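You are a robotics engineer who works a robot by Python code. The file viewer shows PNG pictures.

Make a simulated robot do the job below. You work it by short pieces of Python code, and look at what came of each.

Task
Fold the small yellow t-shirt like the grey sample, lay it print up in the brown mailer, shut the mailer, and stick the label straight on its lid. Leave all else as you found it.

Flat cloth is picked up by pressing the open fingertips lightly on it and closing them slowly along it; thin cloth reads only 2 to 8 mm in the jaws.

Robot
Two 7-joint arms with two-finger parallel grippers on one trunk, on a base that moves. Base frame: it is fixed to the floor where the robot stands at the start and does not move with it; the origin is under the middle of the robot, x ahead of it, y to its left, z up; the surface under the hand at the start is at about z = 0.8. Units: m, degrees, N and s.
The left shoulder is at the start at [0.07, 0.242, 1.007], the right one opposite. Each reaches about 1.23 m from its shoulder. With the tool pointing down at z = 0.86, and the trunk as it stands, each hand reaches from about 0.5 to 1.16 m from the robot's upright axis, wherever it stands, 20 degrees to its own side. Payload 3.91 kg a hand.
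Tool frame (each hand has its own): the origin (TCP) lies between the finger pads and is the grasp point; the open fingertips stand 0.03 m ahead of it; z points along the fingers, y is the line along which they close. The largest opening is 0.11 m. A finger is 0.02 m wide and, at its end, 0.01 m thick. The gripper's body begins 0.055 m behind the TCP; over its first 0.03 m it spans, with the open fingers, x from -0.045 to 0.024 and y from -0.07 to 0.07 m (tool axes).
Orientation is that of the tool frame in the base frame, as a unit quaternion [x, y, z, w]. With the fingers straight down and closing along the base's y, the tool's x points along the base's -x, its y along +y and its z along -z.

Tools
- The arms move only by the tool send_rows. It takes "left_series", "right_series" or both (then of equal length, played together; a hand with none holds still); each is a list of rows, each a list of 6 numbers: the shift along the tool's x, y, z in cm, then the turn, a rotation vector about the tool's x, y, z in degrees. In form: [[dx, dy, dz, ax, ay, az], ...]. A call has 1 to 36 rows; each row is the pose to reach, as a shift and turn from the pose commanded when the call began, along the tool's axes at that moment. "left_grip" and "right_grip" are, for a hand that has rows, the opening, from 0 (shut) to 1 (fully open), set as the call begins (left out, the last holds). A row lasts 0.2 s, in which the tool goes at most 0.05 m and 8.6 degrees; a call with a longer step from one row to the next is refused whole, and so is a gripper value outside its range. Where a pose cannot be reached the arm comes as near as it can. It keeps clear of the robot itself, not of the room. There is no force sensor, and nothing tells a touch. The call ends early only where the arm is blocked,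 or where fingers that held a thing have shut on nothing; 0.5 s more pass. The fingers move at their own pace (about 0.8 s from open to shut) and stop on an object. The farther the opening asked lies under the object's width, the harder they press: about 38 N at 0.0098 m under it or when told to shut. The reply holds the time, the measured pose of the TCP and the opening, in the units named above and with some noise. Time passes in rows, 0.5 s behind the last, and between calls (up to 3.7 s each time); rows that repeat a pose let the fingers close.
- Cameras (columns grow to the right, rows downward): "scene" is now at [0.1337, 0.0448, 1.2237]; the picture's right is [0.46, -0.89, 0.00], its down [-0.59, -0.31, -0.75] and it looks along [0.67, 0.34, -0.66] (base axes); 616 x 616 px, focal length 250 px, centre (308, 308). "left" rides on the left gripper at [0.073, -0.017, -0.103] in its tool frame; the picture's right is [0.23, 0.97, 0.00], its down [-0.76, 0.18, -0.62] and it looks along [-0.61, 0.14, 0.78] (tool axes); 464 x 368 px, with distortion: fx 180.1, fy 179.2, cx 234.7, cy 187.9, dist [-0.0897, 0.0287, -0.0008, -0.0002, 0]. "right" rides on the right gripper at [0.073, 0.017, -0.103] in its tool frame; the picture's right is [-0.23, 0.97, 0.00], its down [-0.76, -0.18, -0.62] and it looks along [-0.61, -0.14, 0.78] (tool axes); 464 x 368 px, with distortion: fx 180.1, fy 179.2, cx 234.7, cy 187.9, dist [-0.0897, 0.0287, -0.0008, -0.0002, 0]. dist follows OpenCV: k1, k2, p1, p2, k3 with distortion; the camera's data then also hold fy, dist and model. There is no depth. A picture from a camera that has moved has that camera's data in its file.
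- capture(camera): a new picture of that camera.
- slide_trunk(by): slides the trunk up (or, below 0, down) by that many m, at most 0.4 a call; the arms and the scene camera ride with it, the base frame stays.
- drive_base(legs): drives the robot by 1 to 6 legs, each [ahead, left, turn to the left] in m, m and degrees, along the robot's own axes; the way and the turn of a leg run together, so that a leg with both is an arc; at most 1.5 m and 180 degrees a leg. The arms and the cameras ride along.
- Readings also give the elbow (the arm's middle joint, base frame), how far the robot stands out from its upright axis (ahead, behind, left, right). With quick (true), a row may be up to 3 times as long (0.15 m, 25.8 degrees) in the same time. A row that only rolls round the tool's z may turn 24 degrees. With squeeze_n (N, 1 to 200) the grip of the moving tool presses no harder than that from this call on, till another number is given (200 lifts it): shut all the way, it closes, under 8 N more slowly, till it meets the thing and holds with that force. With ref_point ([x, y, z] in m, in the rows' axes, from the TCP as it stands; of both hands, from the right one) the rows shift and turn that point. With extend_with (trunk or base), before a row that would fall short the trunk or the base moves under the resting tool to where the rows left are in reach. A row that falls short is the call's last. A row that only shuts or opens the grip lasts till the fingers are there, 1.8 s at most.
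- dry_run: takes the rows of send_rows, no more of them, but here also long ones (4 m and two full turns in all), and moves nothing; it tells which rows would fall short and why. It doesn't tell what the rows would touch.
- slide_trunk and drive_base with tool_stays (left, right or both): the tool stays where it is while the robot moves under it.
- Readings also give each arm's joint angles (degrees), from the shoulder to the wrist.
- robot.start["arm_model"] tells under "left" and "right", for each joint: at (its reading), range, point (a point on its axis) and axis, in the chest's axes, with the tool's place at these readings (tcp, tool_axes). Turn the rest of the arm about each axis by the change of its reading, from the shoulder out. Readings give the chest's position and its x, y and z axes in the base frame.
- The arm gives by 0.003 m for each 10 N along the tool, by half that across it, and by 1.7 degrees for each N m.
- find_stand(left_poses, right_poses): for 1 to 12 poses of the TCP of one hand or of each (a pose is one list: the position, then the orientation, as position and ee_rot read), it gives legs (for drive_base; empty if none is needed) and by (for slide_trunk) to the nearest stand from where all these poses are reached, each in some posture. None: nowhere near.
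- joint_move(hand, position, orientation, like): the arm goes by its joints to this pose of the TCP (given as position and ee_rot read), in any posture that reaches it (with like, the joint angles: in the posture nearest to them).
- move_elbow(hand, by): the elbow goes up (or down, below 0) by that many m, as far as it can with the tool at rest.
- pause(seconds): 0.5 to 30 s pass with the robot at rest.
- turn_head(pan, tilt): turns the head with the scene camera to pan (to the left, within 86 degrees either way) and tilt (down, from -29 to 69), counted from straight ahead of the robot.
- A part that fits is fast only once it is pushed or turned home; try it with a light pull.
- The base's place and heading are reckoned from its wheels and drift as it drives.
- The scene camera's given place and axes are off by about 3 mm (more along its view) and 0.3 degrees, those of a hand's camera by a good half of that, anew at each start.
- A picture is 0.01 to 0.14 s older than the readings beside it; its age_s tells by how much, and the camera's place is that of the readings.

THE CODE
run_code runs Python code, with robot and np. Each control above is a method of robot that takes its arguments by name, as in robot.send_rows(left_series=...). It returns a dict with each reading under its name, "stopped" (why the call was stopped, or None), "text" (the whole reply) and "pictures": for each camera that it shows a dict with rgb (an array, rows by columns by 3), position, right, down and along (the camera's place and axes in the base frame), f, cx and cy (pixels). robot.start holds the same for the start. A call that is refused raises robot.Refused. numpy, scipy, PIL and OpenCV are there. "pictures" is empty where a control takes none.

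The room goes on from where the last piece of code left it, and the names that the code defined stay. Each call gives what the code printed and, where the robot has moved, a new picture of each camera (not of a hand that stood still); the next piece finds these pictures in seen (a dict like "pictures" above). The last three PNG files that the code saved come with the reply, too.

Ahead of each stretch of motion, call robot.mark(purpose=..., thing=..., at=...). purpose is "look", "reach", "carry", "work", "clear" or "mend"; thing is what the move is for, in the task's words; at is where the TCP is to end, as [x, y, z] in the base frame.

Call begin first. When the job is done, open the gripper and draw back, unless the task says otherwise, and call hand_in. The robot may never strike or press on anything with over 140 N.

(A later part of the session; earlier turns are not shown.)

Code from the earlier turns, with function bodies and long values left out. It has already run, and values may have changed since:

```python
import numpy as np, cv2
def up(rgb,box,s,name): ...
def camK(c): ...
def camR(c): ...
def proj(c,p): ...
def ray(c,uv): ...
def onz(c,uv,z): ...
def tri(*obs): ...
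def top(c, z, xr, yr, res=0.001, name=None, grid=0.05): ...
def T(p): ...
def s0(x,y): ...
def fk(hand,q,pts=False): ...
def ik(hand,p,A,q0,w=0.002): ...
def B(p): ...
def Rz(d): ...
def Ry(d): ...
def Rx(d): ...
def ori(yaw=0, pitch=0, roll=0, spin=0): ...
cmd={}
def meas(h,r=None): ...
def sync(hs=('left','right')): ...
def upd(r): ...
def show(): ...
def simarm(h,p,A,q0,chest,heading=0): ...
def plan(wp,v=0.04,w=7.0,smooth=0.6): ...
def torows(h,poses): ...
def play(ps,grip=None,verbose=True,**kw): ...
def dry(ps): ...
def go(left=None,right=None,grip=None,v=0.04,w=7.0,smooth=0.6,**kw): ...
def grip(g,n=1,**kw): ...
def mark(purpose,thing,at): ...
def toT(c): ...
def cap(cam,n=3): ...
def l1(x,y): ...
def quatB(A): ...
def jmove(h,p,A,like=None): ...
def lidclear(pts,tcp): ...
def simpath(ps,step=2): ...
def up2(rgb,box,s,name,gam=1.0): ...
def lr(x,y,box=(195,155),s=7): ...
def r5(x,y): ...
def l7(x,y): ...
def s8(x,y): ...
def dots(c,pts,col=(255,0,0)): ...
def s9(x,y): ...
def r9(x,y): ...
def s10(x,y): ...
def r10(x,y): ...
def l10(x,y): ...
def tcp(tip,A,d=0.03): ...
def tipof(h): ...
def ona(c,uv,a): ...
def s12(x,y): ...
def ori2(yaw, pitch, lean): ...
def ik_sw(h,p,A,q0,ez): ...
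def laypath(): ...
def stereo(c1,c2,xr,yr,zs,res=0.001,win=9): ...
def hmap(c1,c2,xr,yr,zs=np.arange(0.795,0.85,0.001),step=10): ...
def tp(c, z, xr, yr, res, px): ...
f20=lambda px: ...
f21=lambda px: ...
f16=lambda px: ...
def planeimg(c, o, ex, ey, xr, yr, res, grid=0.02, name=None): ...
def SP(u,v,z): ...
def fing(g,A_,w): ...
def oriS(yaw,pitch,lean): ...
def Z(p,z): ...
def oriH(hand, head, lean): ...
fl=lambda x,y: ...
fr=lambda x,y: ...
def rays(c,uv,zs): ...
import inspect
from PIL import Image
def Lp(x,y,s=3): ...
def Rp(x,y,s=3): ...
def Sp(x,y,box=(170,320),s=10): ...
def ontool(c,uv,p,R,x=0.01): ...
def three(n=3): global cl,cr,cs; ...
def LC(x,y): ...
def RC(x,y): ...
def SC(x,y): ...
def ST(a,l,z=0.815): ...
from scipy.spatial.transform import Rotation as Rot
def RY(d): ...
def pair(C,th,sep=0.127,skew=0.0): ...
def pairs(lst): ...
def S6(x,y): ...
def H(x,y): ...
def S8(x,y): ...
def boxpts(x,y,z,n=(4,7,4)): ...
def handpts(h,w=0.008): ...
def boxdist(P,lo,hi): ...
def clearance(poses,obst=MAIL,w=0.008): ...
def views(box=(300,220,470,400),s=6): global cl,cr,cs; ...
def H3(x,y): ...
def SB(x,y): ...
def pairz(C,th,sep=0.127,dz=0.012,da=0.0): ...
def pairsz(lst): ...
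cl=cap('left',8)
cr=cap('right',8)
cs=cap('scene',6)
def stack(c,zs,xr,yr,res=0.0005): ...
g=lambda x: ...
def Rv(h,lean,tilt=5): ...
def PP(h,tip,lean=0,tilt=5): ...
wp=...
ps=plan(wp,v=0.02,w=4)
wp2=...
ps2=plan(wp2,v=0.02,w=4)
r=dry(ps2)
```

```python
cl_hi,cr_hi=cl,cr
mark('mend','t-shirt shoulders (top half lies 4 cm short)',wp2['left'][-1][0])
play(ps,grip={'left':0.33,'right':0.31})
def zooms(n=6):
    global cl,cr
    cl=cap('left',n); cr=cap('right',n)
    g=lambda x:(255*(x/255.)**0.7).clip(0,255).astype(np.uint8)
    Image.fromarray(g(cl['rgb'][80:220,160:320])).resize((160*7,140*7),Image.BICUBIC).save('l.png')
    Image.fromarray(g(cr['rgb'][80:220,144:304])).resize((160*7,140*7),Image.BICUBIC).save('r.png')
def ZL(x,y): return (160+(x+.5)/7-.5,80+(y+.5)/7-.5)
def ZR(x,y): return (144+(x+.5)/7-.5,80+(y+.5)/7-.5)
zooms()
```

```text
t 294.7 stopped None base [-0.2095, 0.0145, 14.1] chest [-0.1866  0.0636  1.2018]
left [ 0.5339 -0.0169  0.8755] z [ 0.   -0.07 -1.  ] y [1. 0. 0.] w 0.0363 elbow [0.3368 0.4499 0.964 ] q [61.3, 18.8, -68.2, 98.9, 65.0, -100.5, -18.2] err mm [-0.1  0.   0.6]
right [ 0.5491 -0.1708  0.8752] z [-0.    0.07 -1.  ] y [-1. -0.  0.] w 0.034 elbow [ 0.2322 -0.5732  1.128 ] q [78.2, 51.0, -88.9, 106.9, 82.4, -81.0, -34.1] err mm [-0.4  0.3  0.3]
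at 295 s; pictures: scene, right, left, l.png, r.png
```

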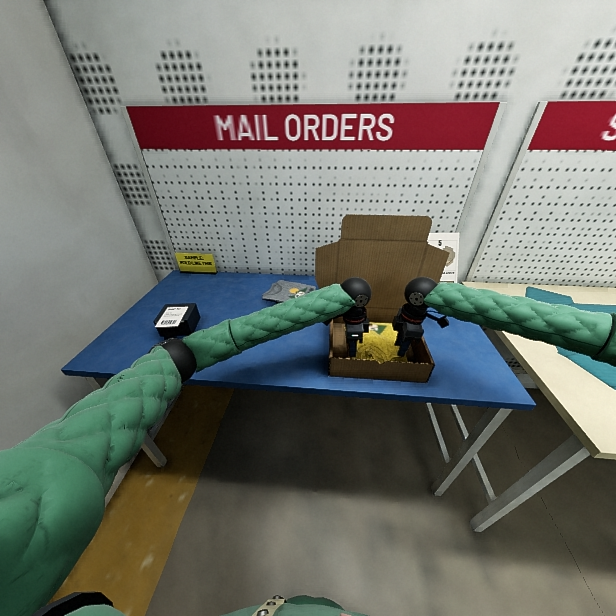

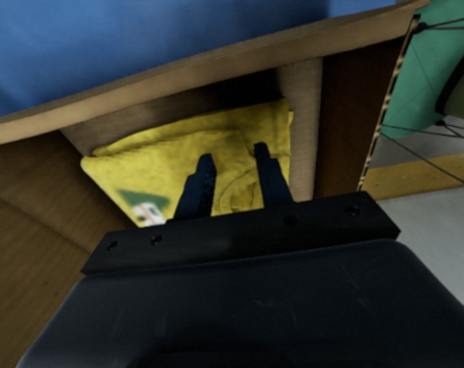

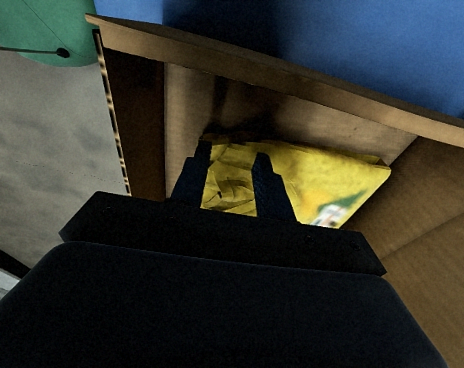

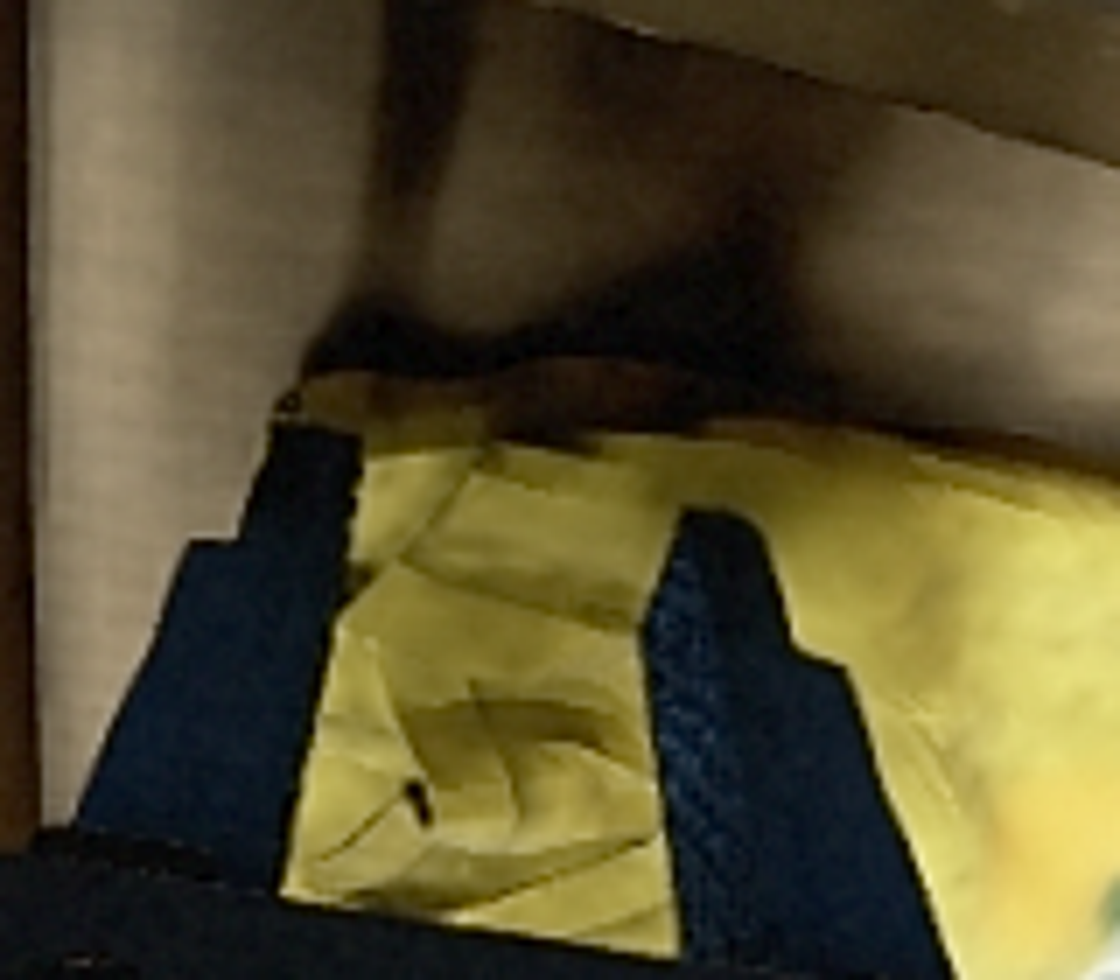

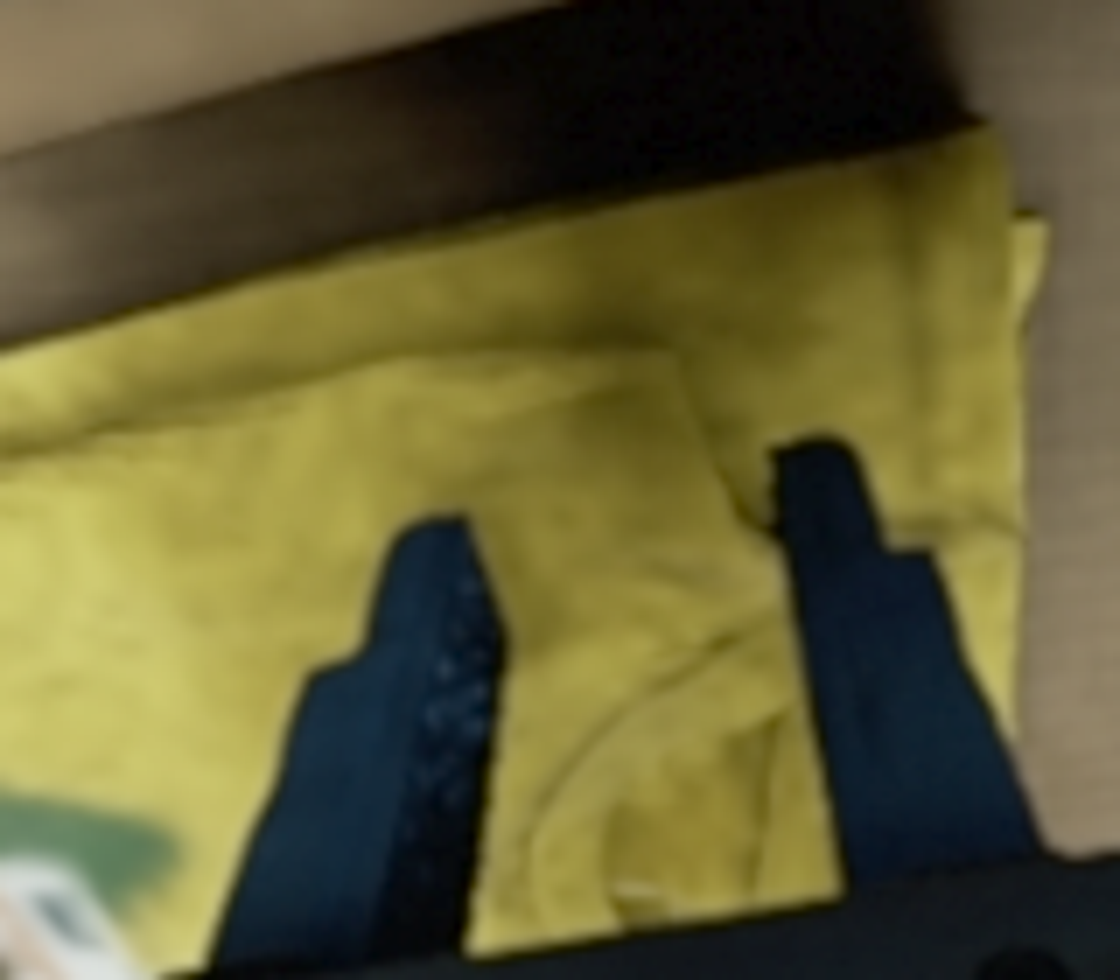

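```python
def L8(x,y): return (180+(x+.5)/8-.5,70+(y+.5)/8-.5)
def R7(x,y): return (160+(x+.5)/7-.5,50+(y+.5)/7-.5)
print('L shoulder corner',tri((cl,ZL(492,445)),(cl_hi,L8(395,258))))
print('L collar seam',tri((cl,ZL(402,560)),(cl_hi,L8(312,378))))
print('L neck tip',tri((cl,ZL(338,612)),(cl_hi,L8(250,442))))
print('L hem corner',tri((cl,ZL(305,385)),(cl_hi,L8(203,205))))
print('L hem notch',tri((cl,ZL(290,403)),(cl_hi,L8(187,235))))
print('R shoulder corner',tri((cr,ZR(675,350)),(cr_hi,R7(468,263))))
print('R shoulder kink',tri((cr,ZR(735,505)),(cr_hi,R7(530,425))))
print('R hem flap corner',tri((cr,ZR(1003,125)),(cr_hi,R7(755,70))))
print('R hem base corner',tri((cr,ZR(1048,218)),(cr_hi,R7(800,163))))
for c,Z,xy in [(cl,ZL,(492,445)),(cl,ZL,(402,560)),(cr,ZR,(675,350)),(cr,ZR,(735,505))]:
    print([np.round(onz(c,Z(*xy),z),4) for z in (0.815,0.822,0.83)])
```

```text
L shoulder corner (array([ 0.52707409, -0.01458404,  0.8306889 ]), [0.00012018075011864556, 0.00012018075011864837])
L collar seam (array([ 0.51881959, -0.03488667,  0.82949198]), [0.00012485443774127108, 0.00012485443774126872])
L neck tip (array([ 0.51140534, -0.04953108,  0.82478047]), [0.00020130915453561406, 0.0002013091545355882])
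L hem corner (array([ 0.50206183, -0.01696308,  0.81981984]), [0.00025964703796013363, 0.0002596470379600497])
L hem notch (array([ 0.50020958, -0.0218211 ,  0.81779656]), [0.00039080943755082266, 0.00039080943755086234])
R shoulder corner (array([ 0.539783  , -0.18409566,  0.82630304]), [0.00020198315452803778, 0.0002019831545280165])
R shoulder kink (array([ 0.53713071, -0.15416038,  0.81852118]), [0.0016152996939081436, 0.0016152996939080987])
R hem flap corner (array([ 0.49716616, -0.20014963,  0.81981965]), [9.57655918454723e-05, 9.576559184548374e-05])
R hem base corner (array([ 0.4916916 , -0.18673417,  0.81741384]), [0.00016762965388442944, 0.0001676296538845057])
[array([ 0.5283, -0.0228,  0.815 ]), array([ 0.5277, -0.0191,  0.822 ]), array([ 0.5271, -0.0148,  0.83  ])]
[array([ 0.5192, -0.0448,  0.815 ]), array([ 0.519 , -0.0401,  0.822 ]), array([ 0.5189, -0.0347,  0.83  ])]
[array([ 0.5404, -0.1792,  0.815 ]), array([ 0.54  , -0.1824,  0.822 ]), array([ 0.5395, -0.186 ,  0.83  ])]
[array([ 0.5369, -0.1539,  0.815 ]), array([ 0.5367, -0.1581,  0.822 ]), array([ 0.5364, -0.163 ,  0.83  ])]
at 295 s; pictures: none, as the robot has not moved
```

```python
go(left=[PP('left',(0.5325,-0.0245,0.83),0,4),PP('left',(0.5325,-0.0245,0.8158),0,4)],right=[PP('right',(0.5495,-0.1715,0.83),0,4),PP('right',(0.5495,-0.1715,0.814),0,4)],v=0.01)
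zooms()
```

```text
t 296.2 stopped None base [-0.2095, 0.0146, 14.1] chest [-0.1868  0.0637  1.2018]
left [ 0.5325 -0.0223  0.8455] z [-0.   -0.07 -1.  ] y [ 1.  0. -0.] w 0.0363 elbow [0.3308 0.4462 0.9501] q [59.8, 18.4, -69.3, 97.7, 63.3, -98.6, -18.8] err mm [ 0.   0.1 -0.2]
right [ 0.5491 -0.1738  0.8442] z [-0.    0.07 -1.  ] y [-1. -0.  0.] w 0.034 elbow [ 0.2305 -0.5718  1.114 ] q [76.1, 50.8, -89.5, 105.9, 80.5, -79.1, -34.7] err mm [-0.4 -0.2  0.3]
at 296 s; pictures: scene, right, left, l.png, r.png
```

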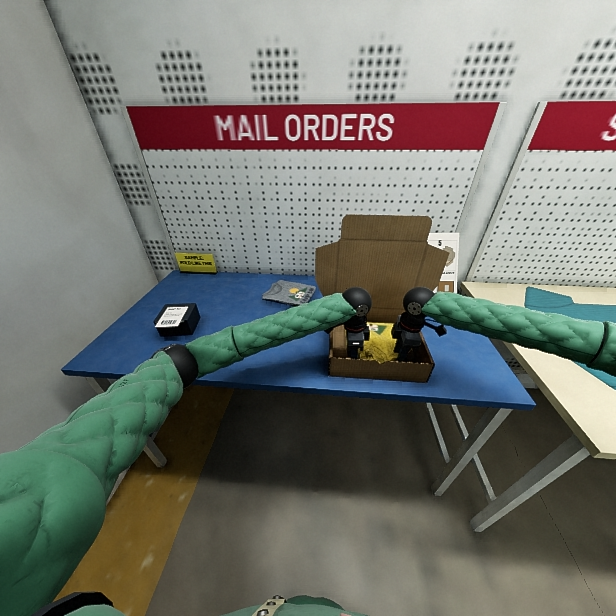

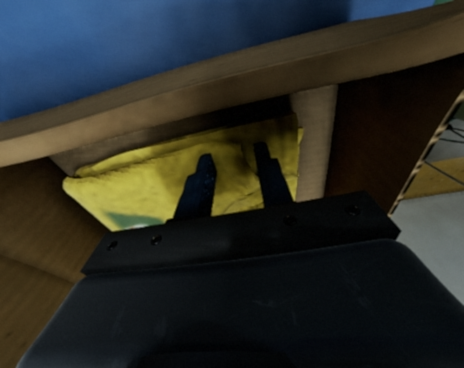

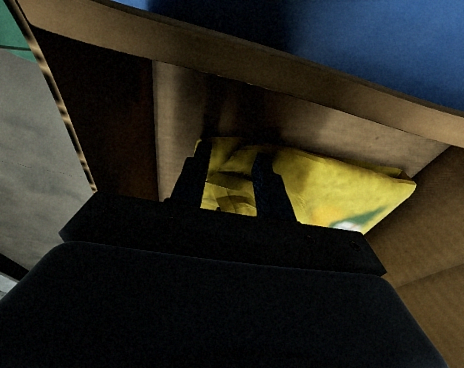

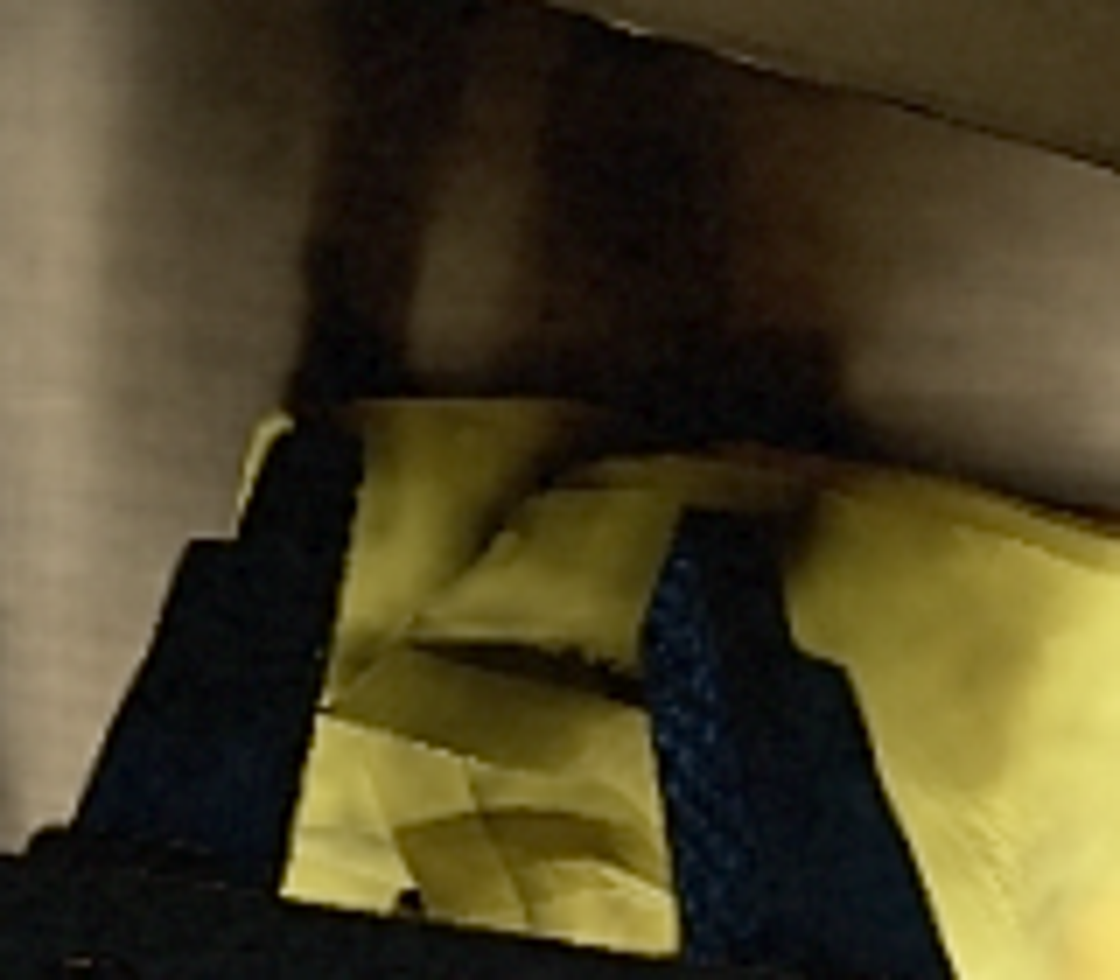

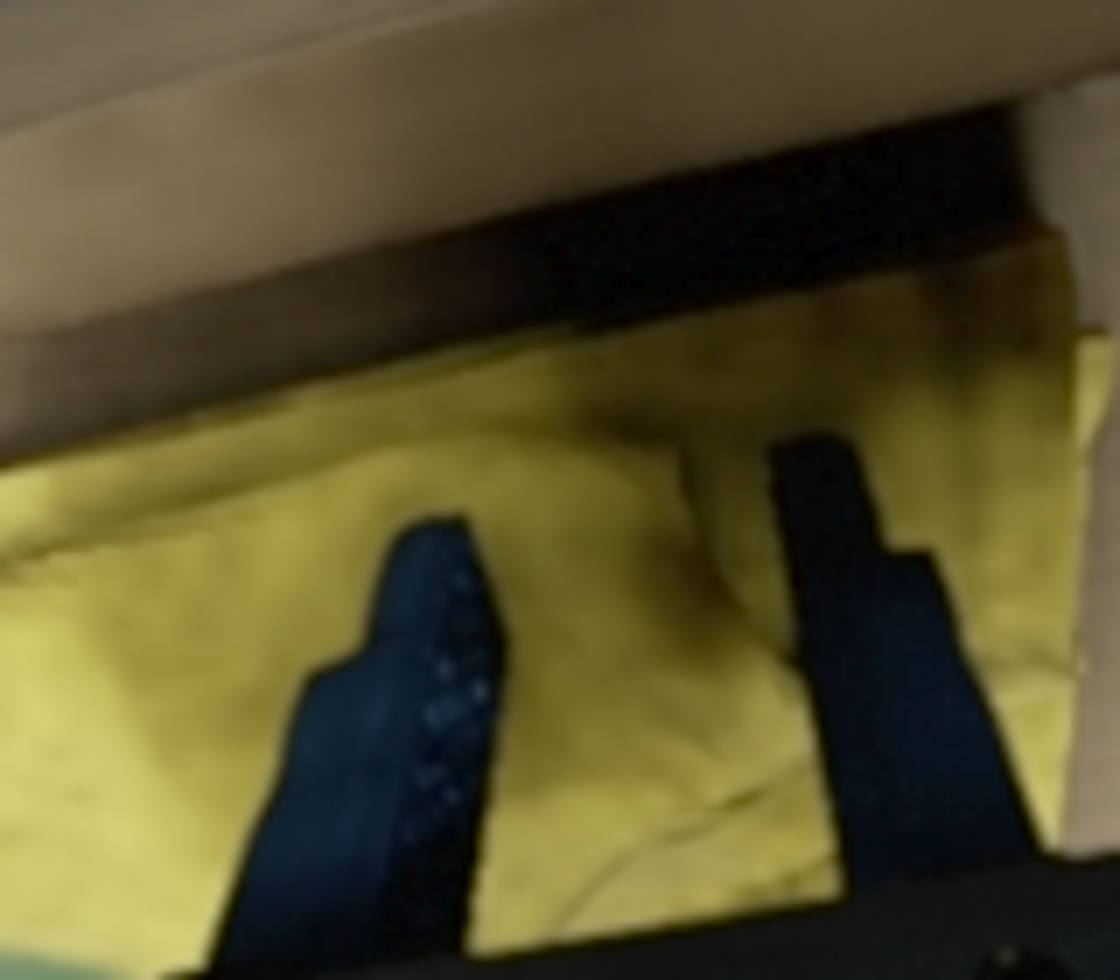

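```python
go(left=[PP('left',(0.5425,-0.0245,0.8162),0,4)],right=[PP('right',(0.5585,-0.1715,0.8135),0,4)],grip={'left':0,'right':0},v=0.0018,smooth=0)
go(left=[PP('left',(0.553,-0.0245,0.845),3,4)],right=[PP('right',(0.569,-0.1715,0.843),3,4)],v=0.009)
zooms()
```

```text
t 298.0 stopped None base [-0.2095, 0.0146, 14.1] chest [-0.1868  0.0638  1.2018]
left [ 0.5421 -0.0226  0.846 ] z [ 0.   -0.07 -1.  ] y [1. 0. 0.] w 0.0023 elbow [0.3332 0.4436 0.953 ] q [60.2, 18.1, -69.2, 96.4, 63.3, -98.4, -19.7] err mm [-0.4 -0.2 -0.1]
right [ 0.5584 -0.1736  0.8443] z [ 0.    0.07 -1.  ] y [-1. -0. -0.] w 0.004 elbow [ 0.2344 -0.5686  1.113 ] q [76.1, 50.2, -89.2, 104.6, 80.5, -79.2, -35.3] err mm [-0.1 -0.   0.9]
t 299.8 stopped None base [-0.2095, 0.0146, 14.1] chest [-0.1866  0.0636  1.2017]
left [ 0.5513 -0.0222  0.8748] z [ 0.05 -0.07 -1.  ] y [1.   0.   0.05] w 0.0023 elbow [0.3407 0.4448 0.968 ] q [61.9, 18.2, -68.6, 97.5, 62.3, -98.9, -19.3] err mm [-0.1  0.2 -0.1]
right [ 0.5671 -0.1741  0.8728] z [ 0.05  0.07 -1.  ] y [-1.   -0.   -0.05] w 0.0043 elbow [ 0.2337 -0.5715  1.128 ] q [78.3, 50.8, -89.1, 105.7, 79.8, -78.9, -34.9] err mm [-0.3 -0.5 -0.1]
at 300 s; pictures: scene, right, left, l.png, r.png
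```

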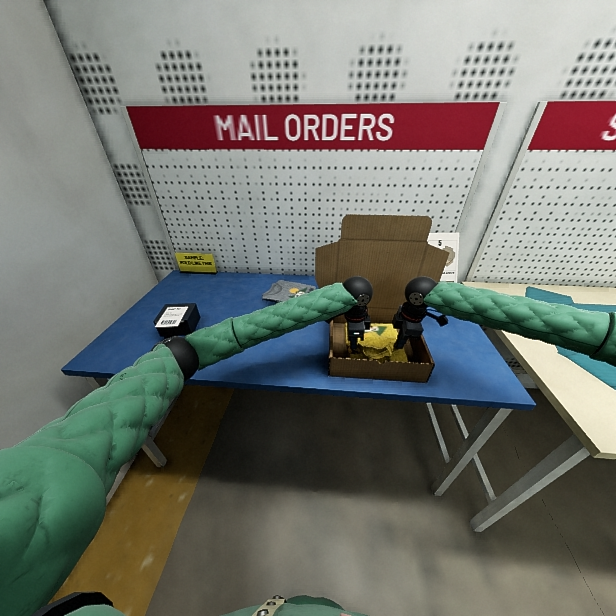

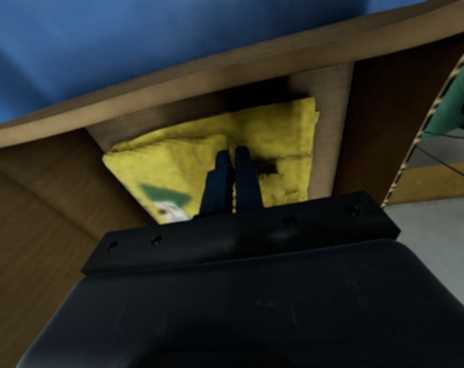

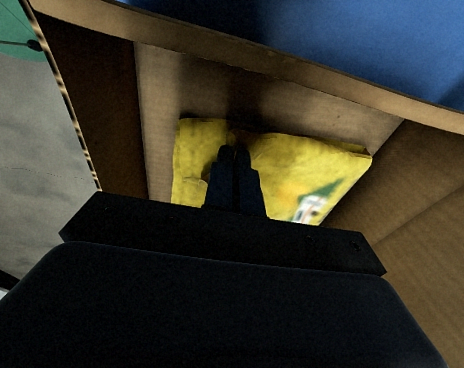

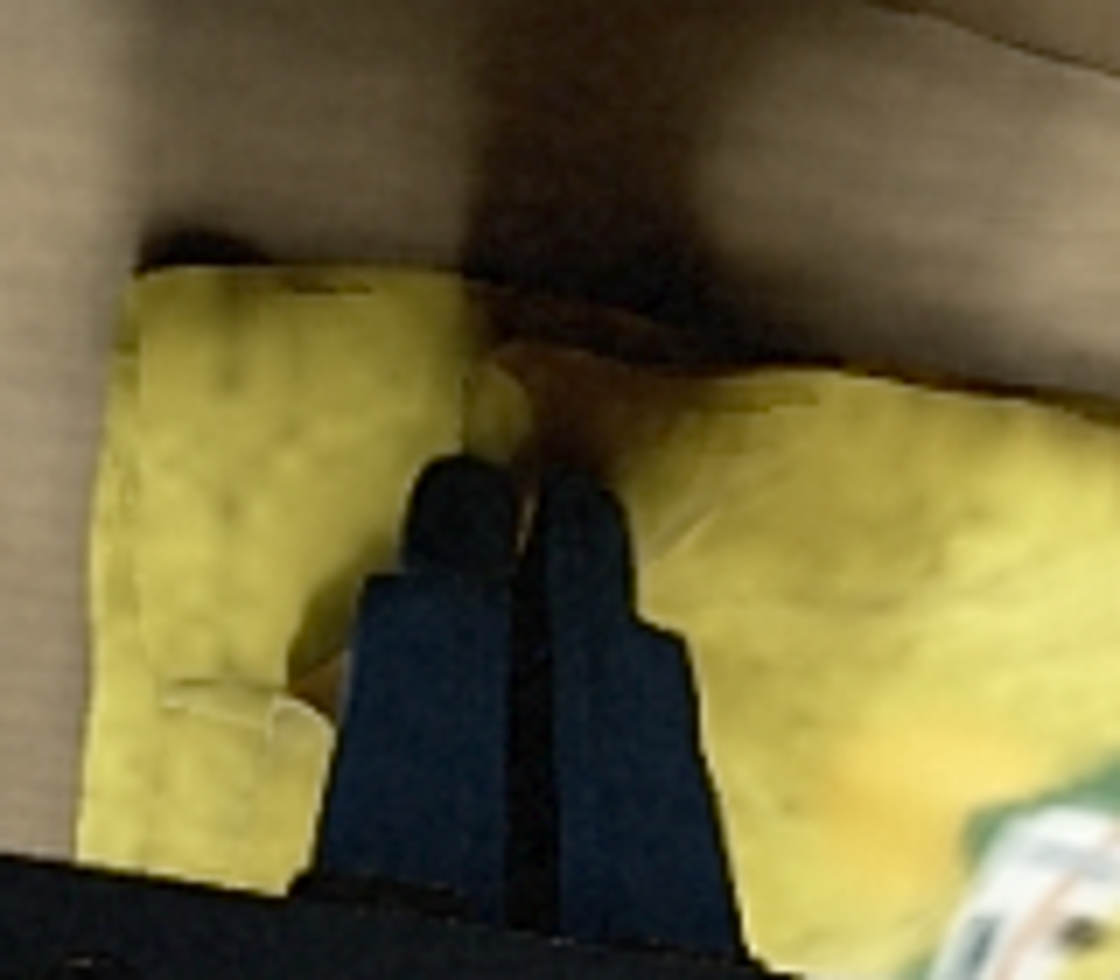

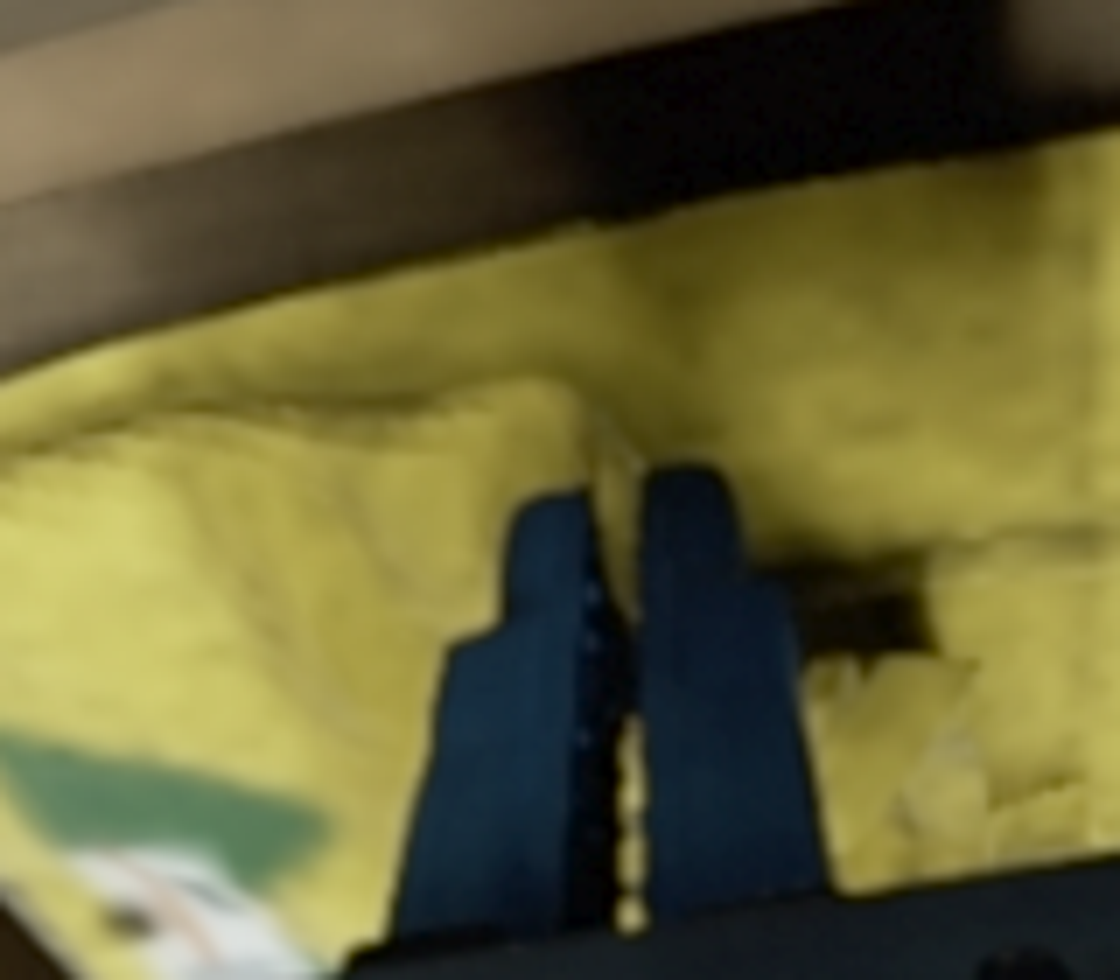

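```python
mark('mend','t-shirt top half (re-lay it 4 cm further)',PP('left',(0.66,-0.022,0.975),30,6)[0])
wp={'left':[PP('left',(0.595,-0.023,0.90),15,5),PP('left',(0.625,-0.022,0.945),25,6)],
    'right':[PP('right',(0.607,-0.175,0.897),15,5),PP('right',(0.634,-0.178,0.94),25,6)]}
ps=plan(wp,v=0.016,w=4); clearance(ps)
play(ps)
views((320,260,440,390),8)
```

```text
left {'lid': (0.068, 'body'), 'front': (0.041, 'body'), 'lwall': (0.05, 'fingers'), 'rwall': (0.174, 'body')}
right {'lid': (0.059, 'body'), 'front': (0.047, 'body'), 'lwall': (0.178, 'body'), 'rwall': (0.045, 'fingers')}
t 302.1 stopped None base [-0.2095, 0.0146, 14.1] chest [-0.1865  0.0637  1.202 ]
left [ 0.6121 -0.0189  0.9721] z [ 0.42 -0.1  -0.9 ] y [0.91 0.   0.42] w 0.0023 elbow [0.3596 0.4586 1.021 ] q [68.0, 19.8, -68.5, 101.0, 48.9, -92.8, -20.5] err mm [-0.3 -0.1  0.1]
right [ 0.6214 -0.181   0.9673] z [ 0.42  0.11 -0.9 ] y [-0.91  0.   -0.42] w 0.0043 elbow [ 0.2178 -0.5902  1.154 ] q [81.5, 53.6, -85.3, 109.5, 66.4, -70.6, -32.4] err mm [-0.   0.1  0.3]
at 303 s; pictures: scene, right, left, l.png, r.png, s.png
```

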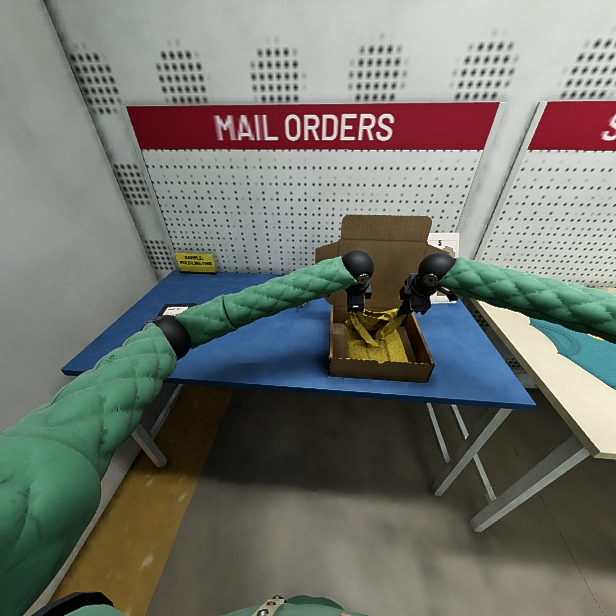

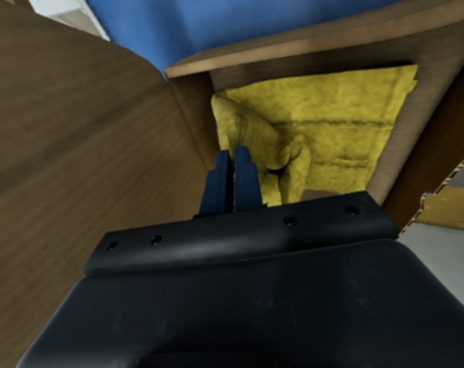

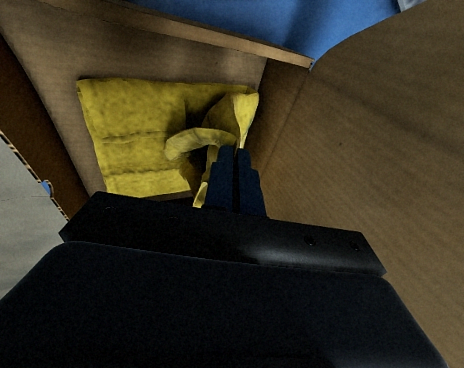

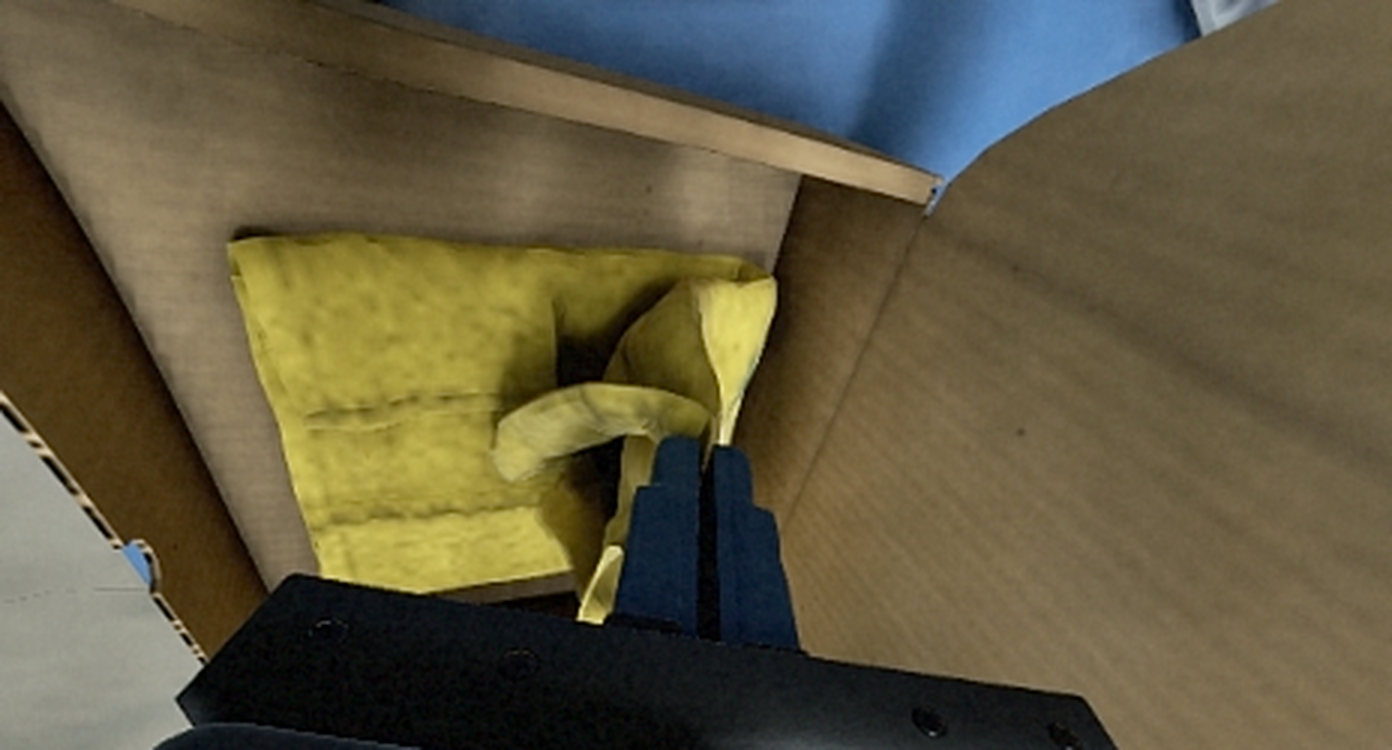

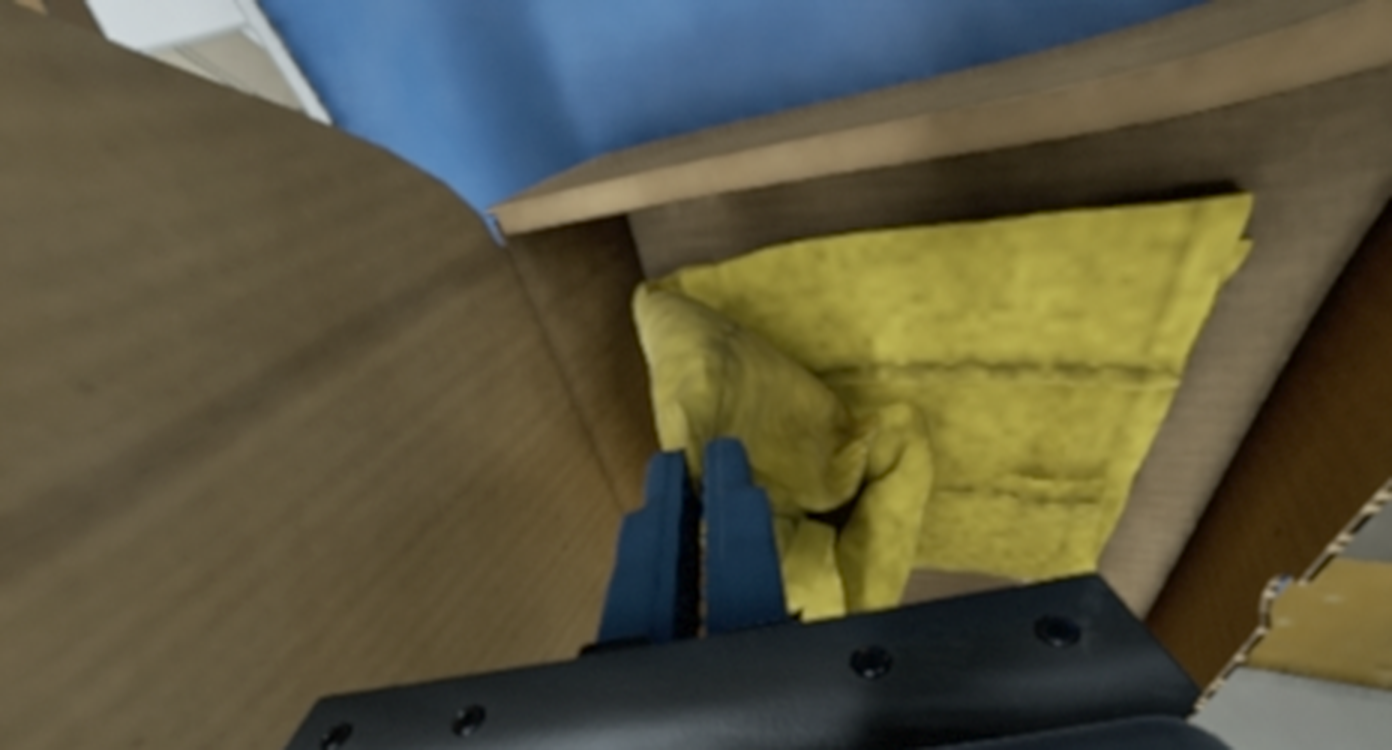

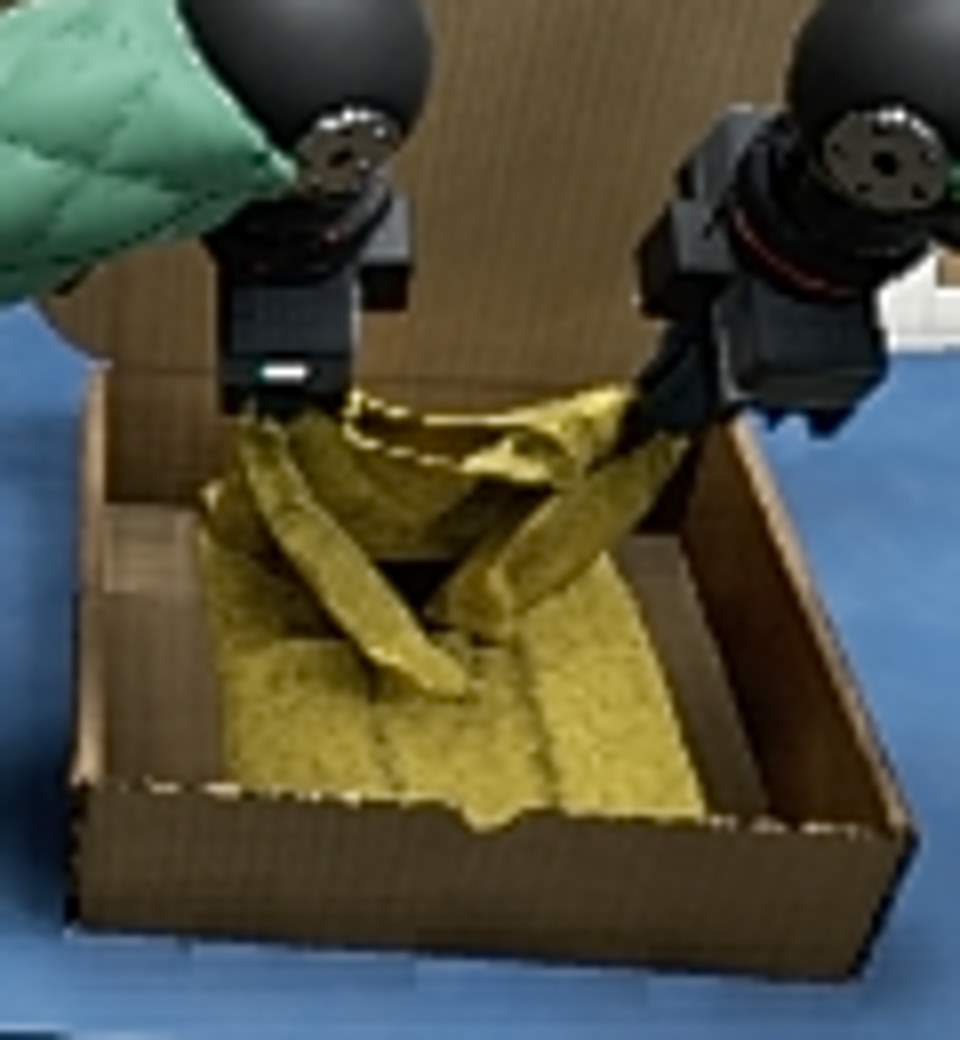

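```python
top(cl,0.812,(0.45,0.77),(-0.26,0.06),0.0004,'l.png',0.02)
top(cr,0.812,(0.45,0.77),(-0.26,0.06),0.0004,'r.png',0.02)
def SD(x,y): return Sp(x,y,(320,260),8)
print('sleeve tip L',tri((cl,H3(512,478)),(cs,SD(455,693))), tri((cl,H3(512,478)),(cr,H3(903,407))))
print('fold corner L',tri((cl,H3(772,280)),(cs,SD(208,490))))
```

```text
sleeve tip L (array([ 0.5883839 , -0.1072244 ,  0.82825458]), [0.002070701403324435, 0.002070701403324456]) (array([ 0.59575961, -0.12343784,  0.81097393]), [0.003750739601795385, 0.003750739601795472])
fold corner L (array([ 0.69498319, -0.00187212,  0.84418284]), [0.0019520531191596889, 0.001952053119159528])
at 303 s; pictures: l.png, r.png
```

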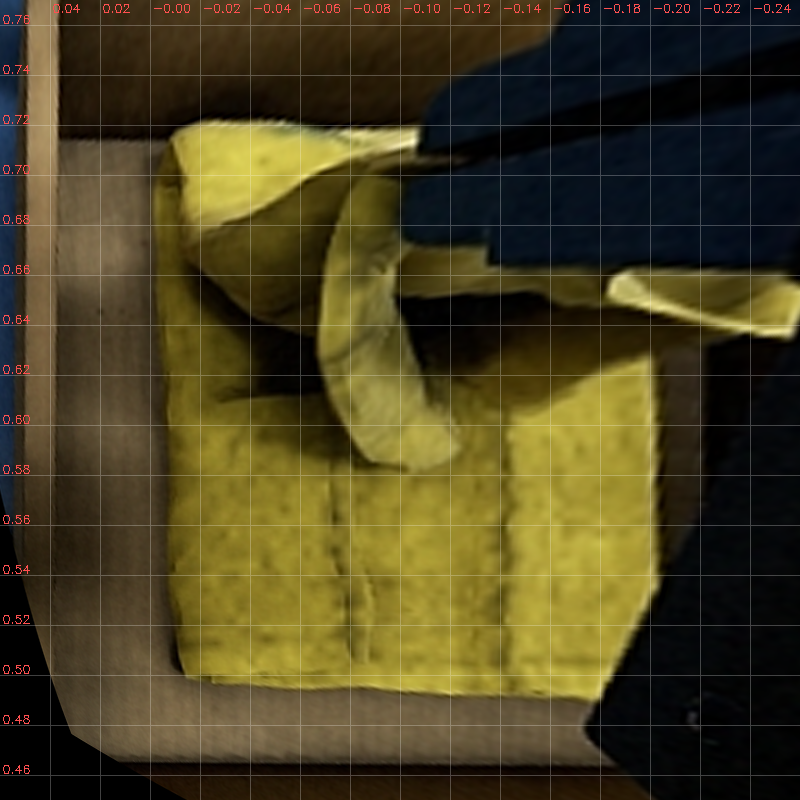

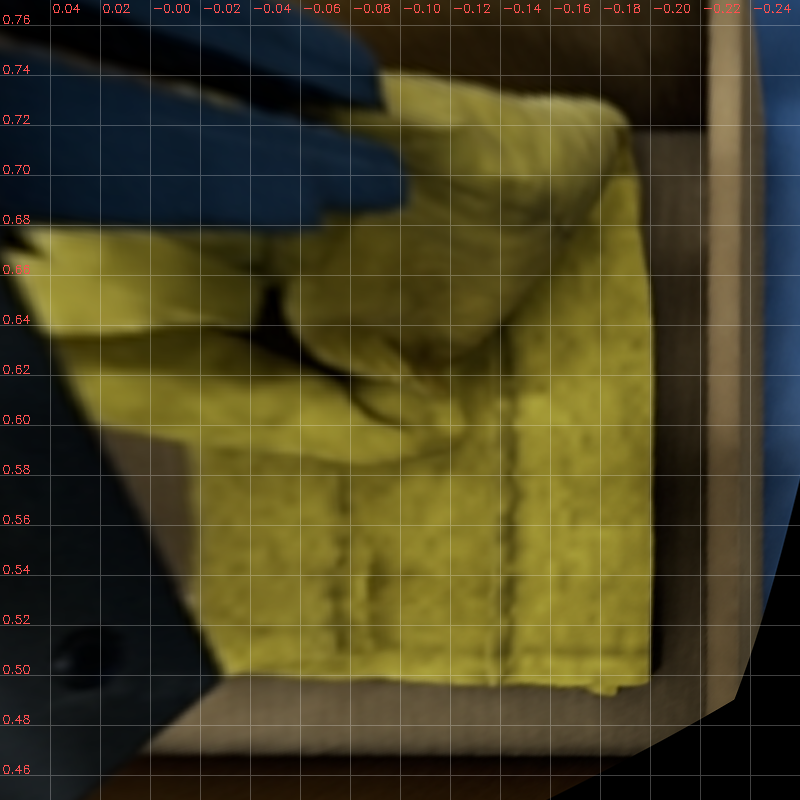

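```python
wp={'left':[PP('left',(0.622,-0.0215,0.978),27,6),PP('left',(0.600,-0.0215,0.962),25,6),PP('left',(0.578,-0.0215,0.925),22,5)],
    'right':[PP('right',(0.625,-0.182,0.972),27,6),PP('right',(0.603,-0.1835,0.957),25,6),PP('right',(0.581,-0.184,0.921),22,5)]}
ps=plan(wp,v=0.011,w=4); clearance(ps)
play(ps)
views((320,260,440,390),8)
top(cl,0.815,(0.45,0.77),(-0.26,0.06),0.0005,'t1.png',0.02); top(cr,0.815,(0.45,0.77),(-0.26,0.06),0.0005,'t2.png',0.02)
Image.fromarray(np.hstack([np.array(Image.open('t1.png')),np.array(Image.open('t2.png'))])).save('r.png')
Image.open('l.png').save('l.png'); Image.open('s.png').save('s.png')
```

```text
left {'lid': (0.069, 'body'), 'front': (0.088, 'body'), 'lwall': (0.06, 'fingers'), 'rwall': (0.196, 'body')}
right {'lid': (0.06, 'body'), 'front': (0.085, 'body'), 'lwall': (0.207, 'body'), 'rwall': (0.047, 'fingers')}
t 305.5 stopped None base [-0.2095, 0.0146, 14.1] chest [-0.187   0.0633  1.2015]
left [ 0.5664 -0.0194  0.9525] z [ 0.37 -0.08 -0.92] y [ 0.93 -0.01  0.38] w 0.0023 elbow [0.3521 0.4656 1.007 ] q [66.5, 20.5, -69.7, 105.5, 50.0, -95.9, -17.1] err mm [-0.4 -0.5 -0.2]
right [ 0.57   -0.1871  0.9489] z [ 0.37  0.09 -0.92] y [-0.93  0.   -0.37] w 0.0043 elbow [ 0.1959 -0.6074  1.151 ] q [80.7, 56.6, -86.5, 115.1, 66.5, -72.5, -29.5] err mm [ 0.2 -0.5  0.2]
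at 306 s; pictures: scene, right, left, r.png, l.png, s.png
```

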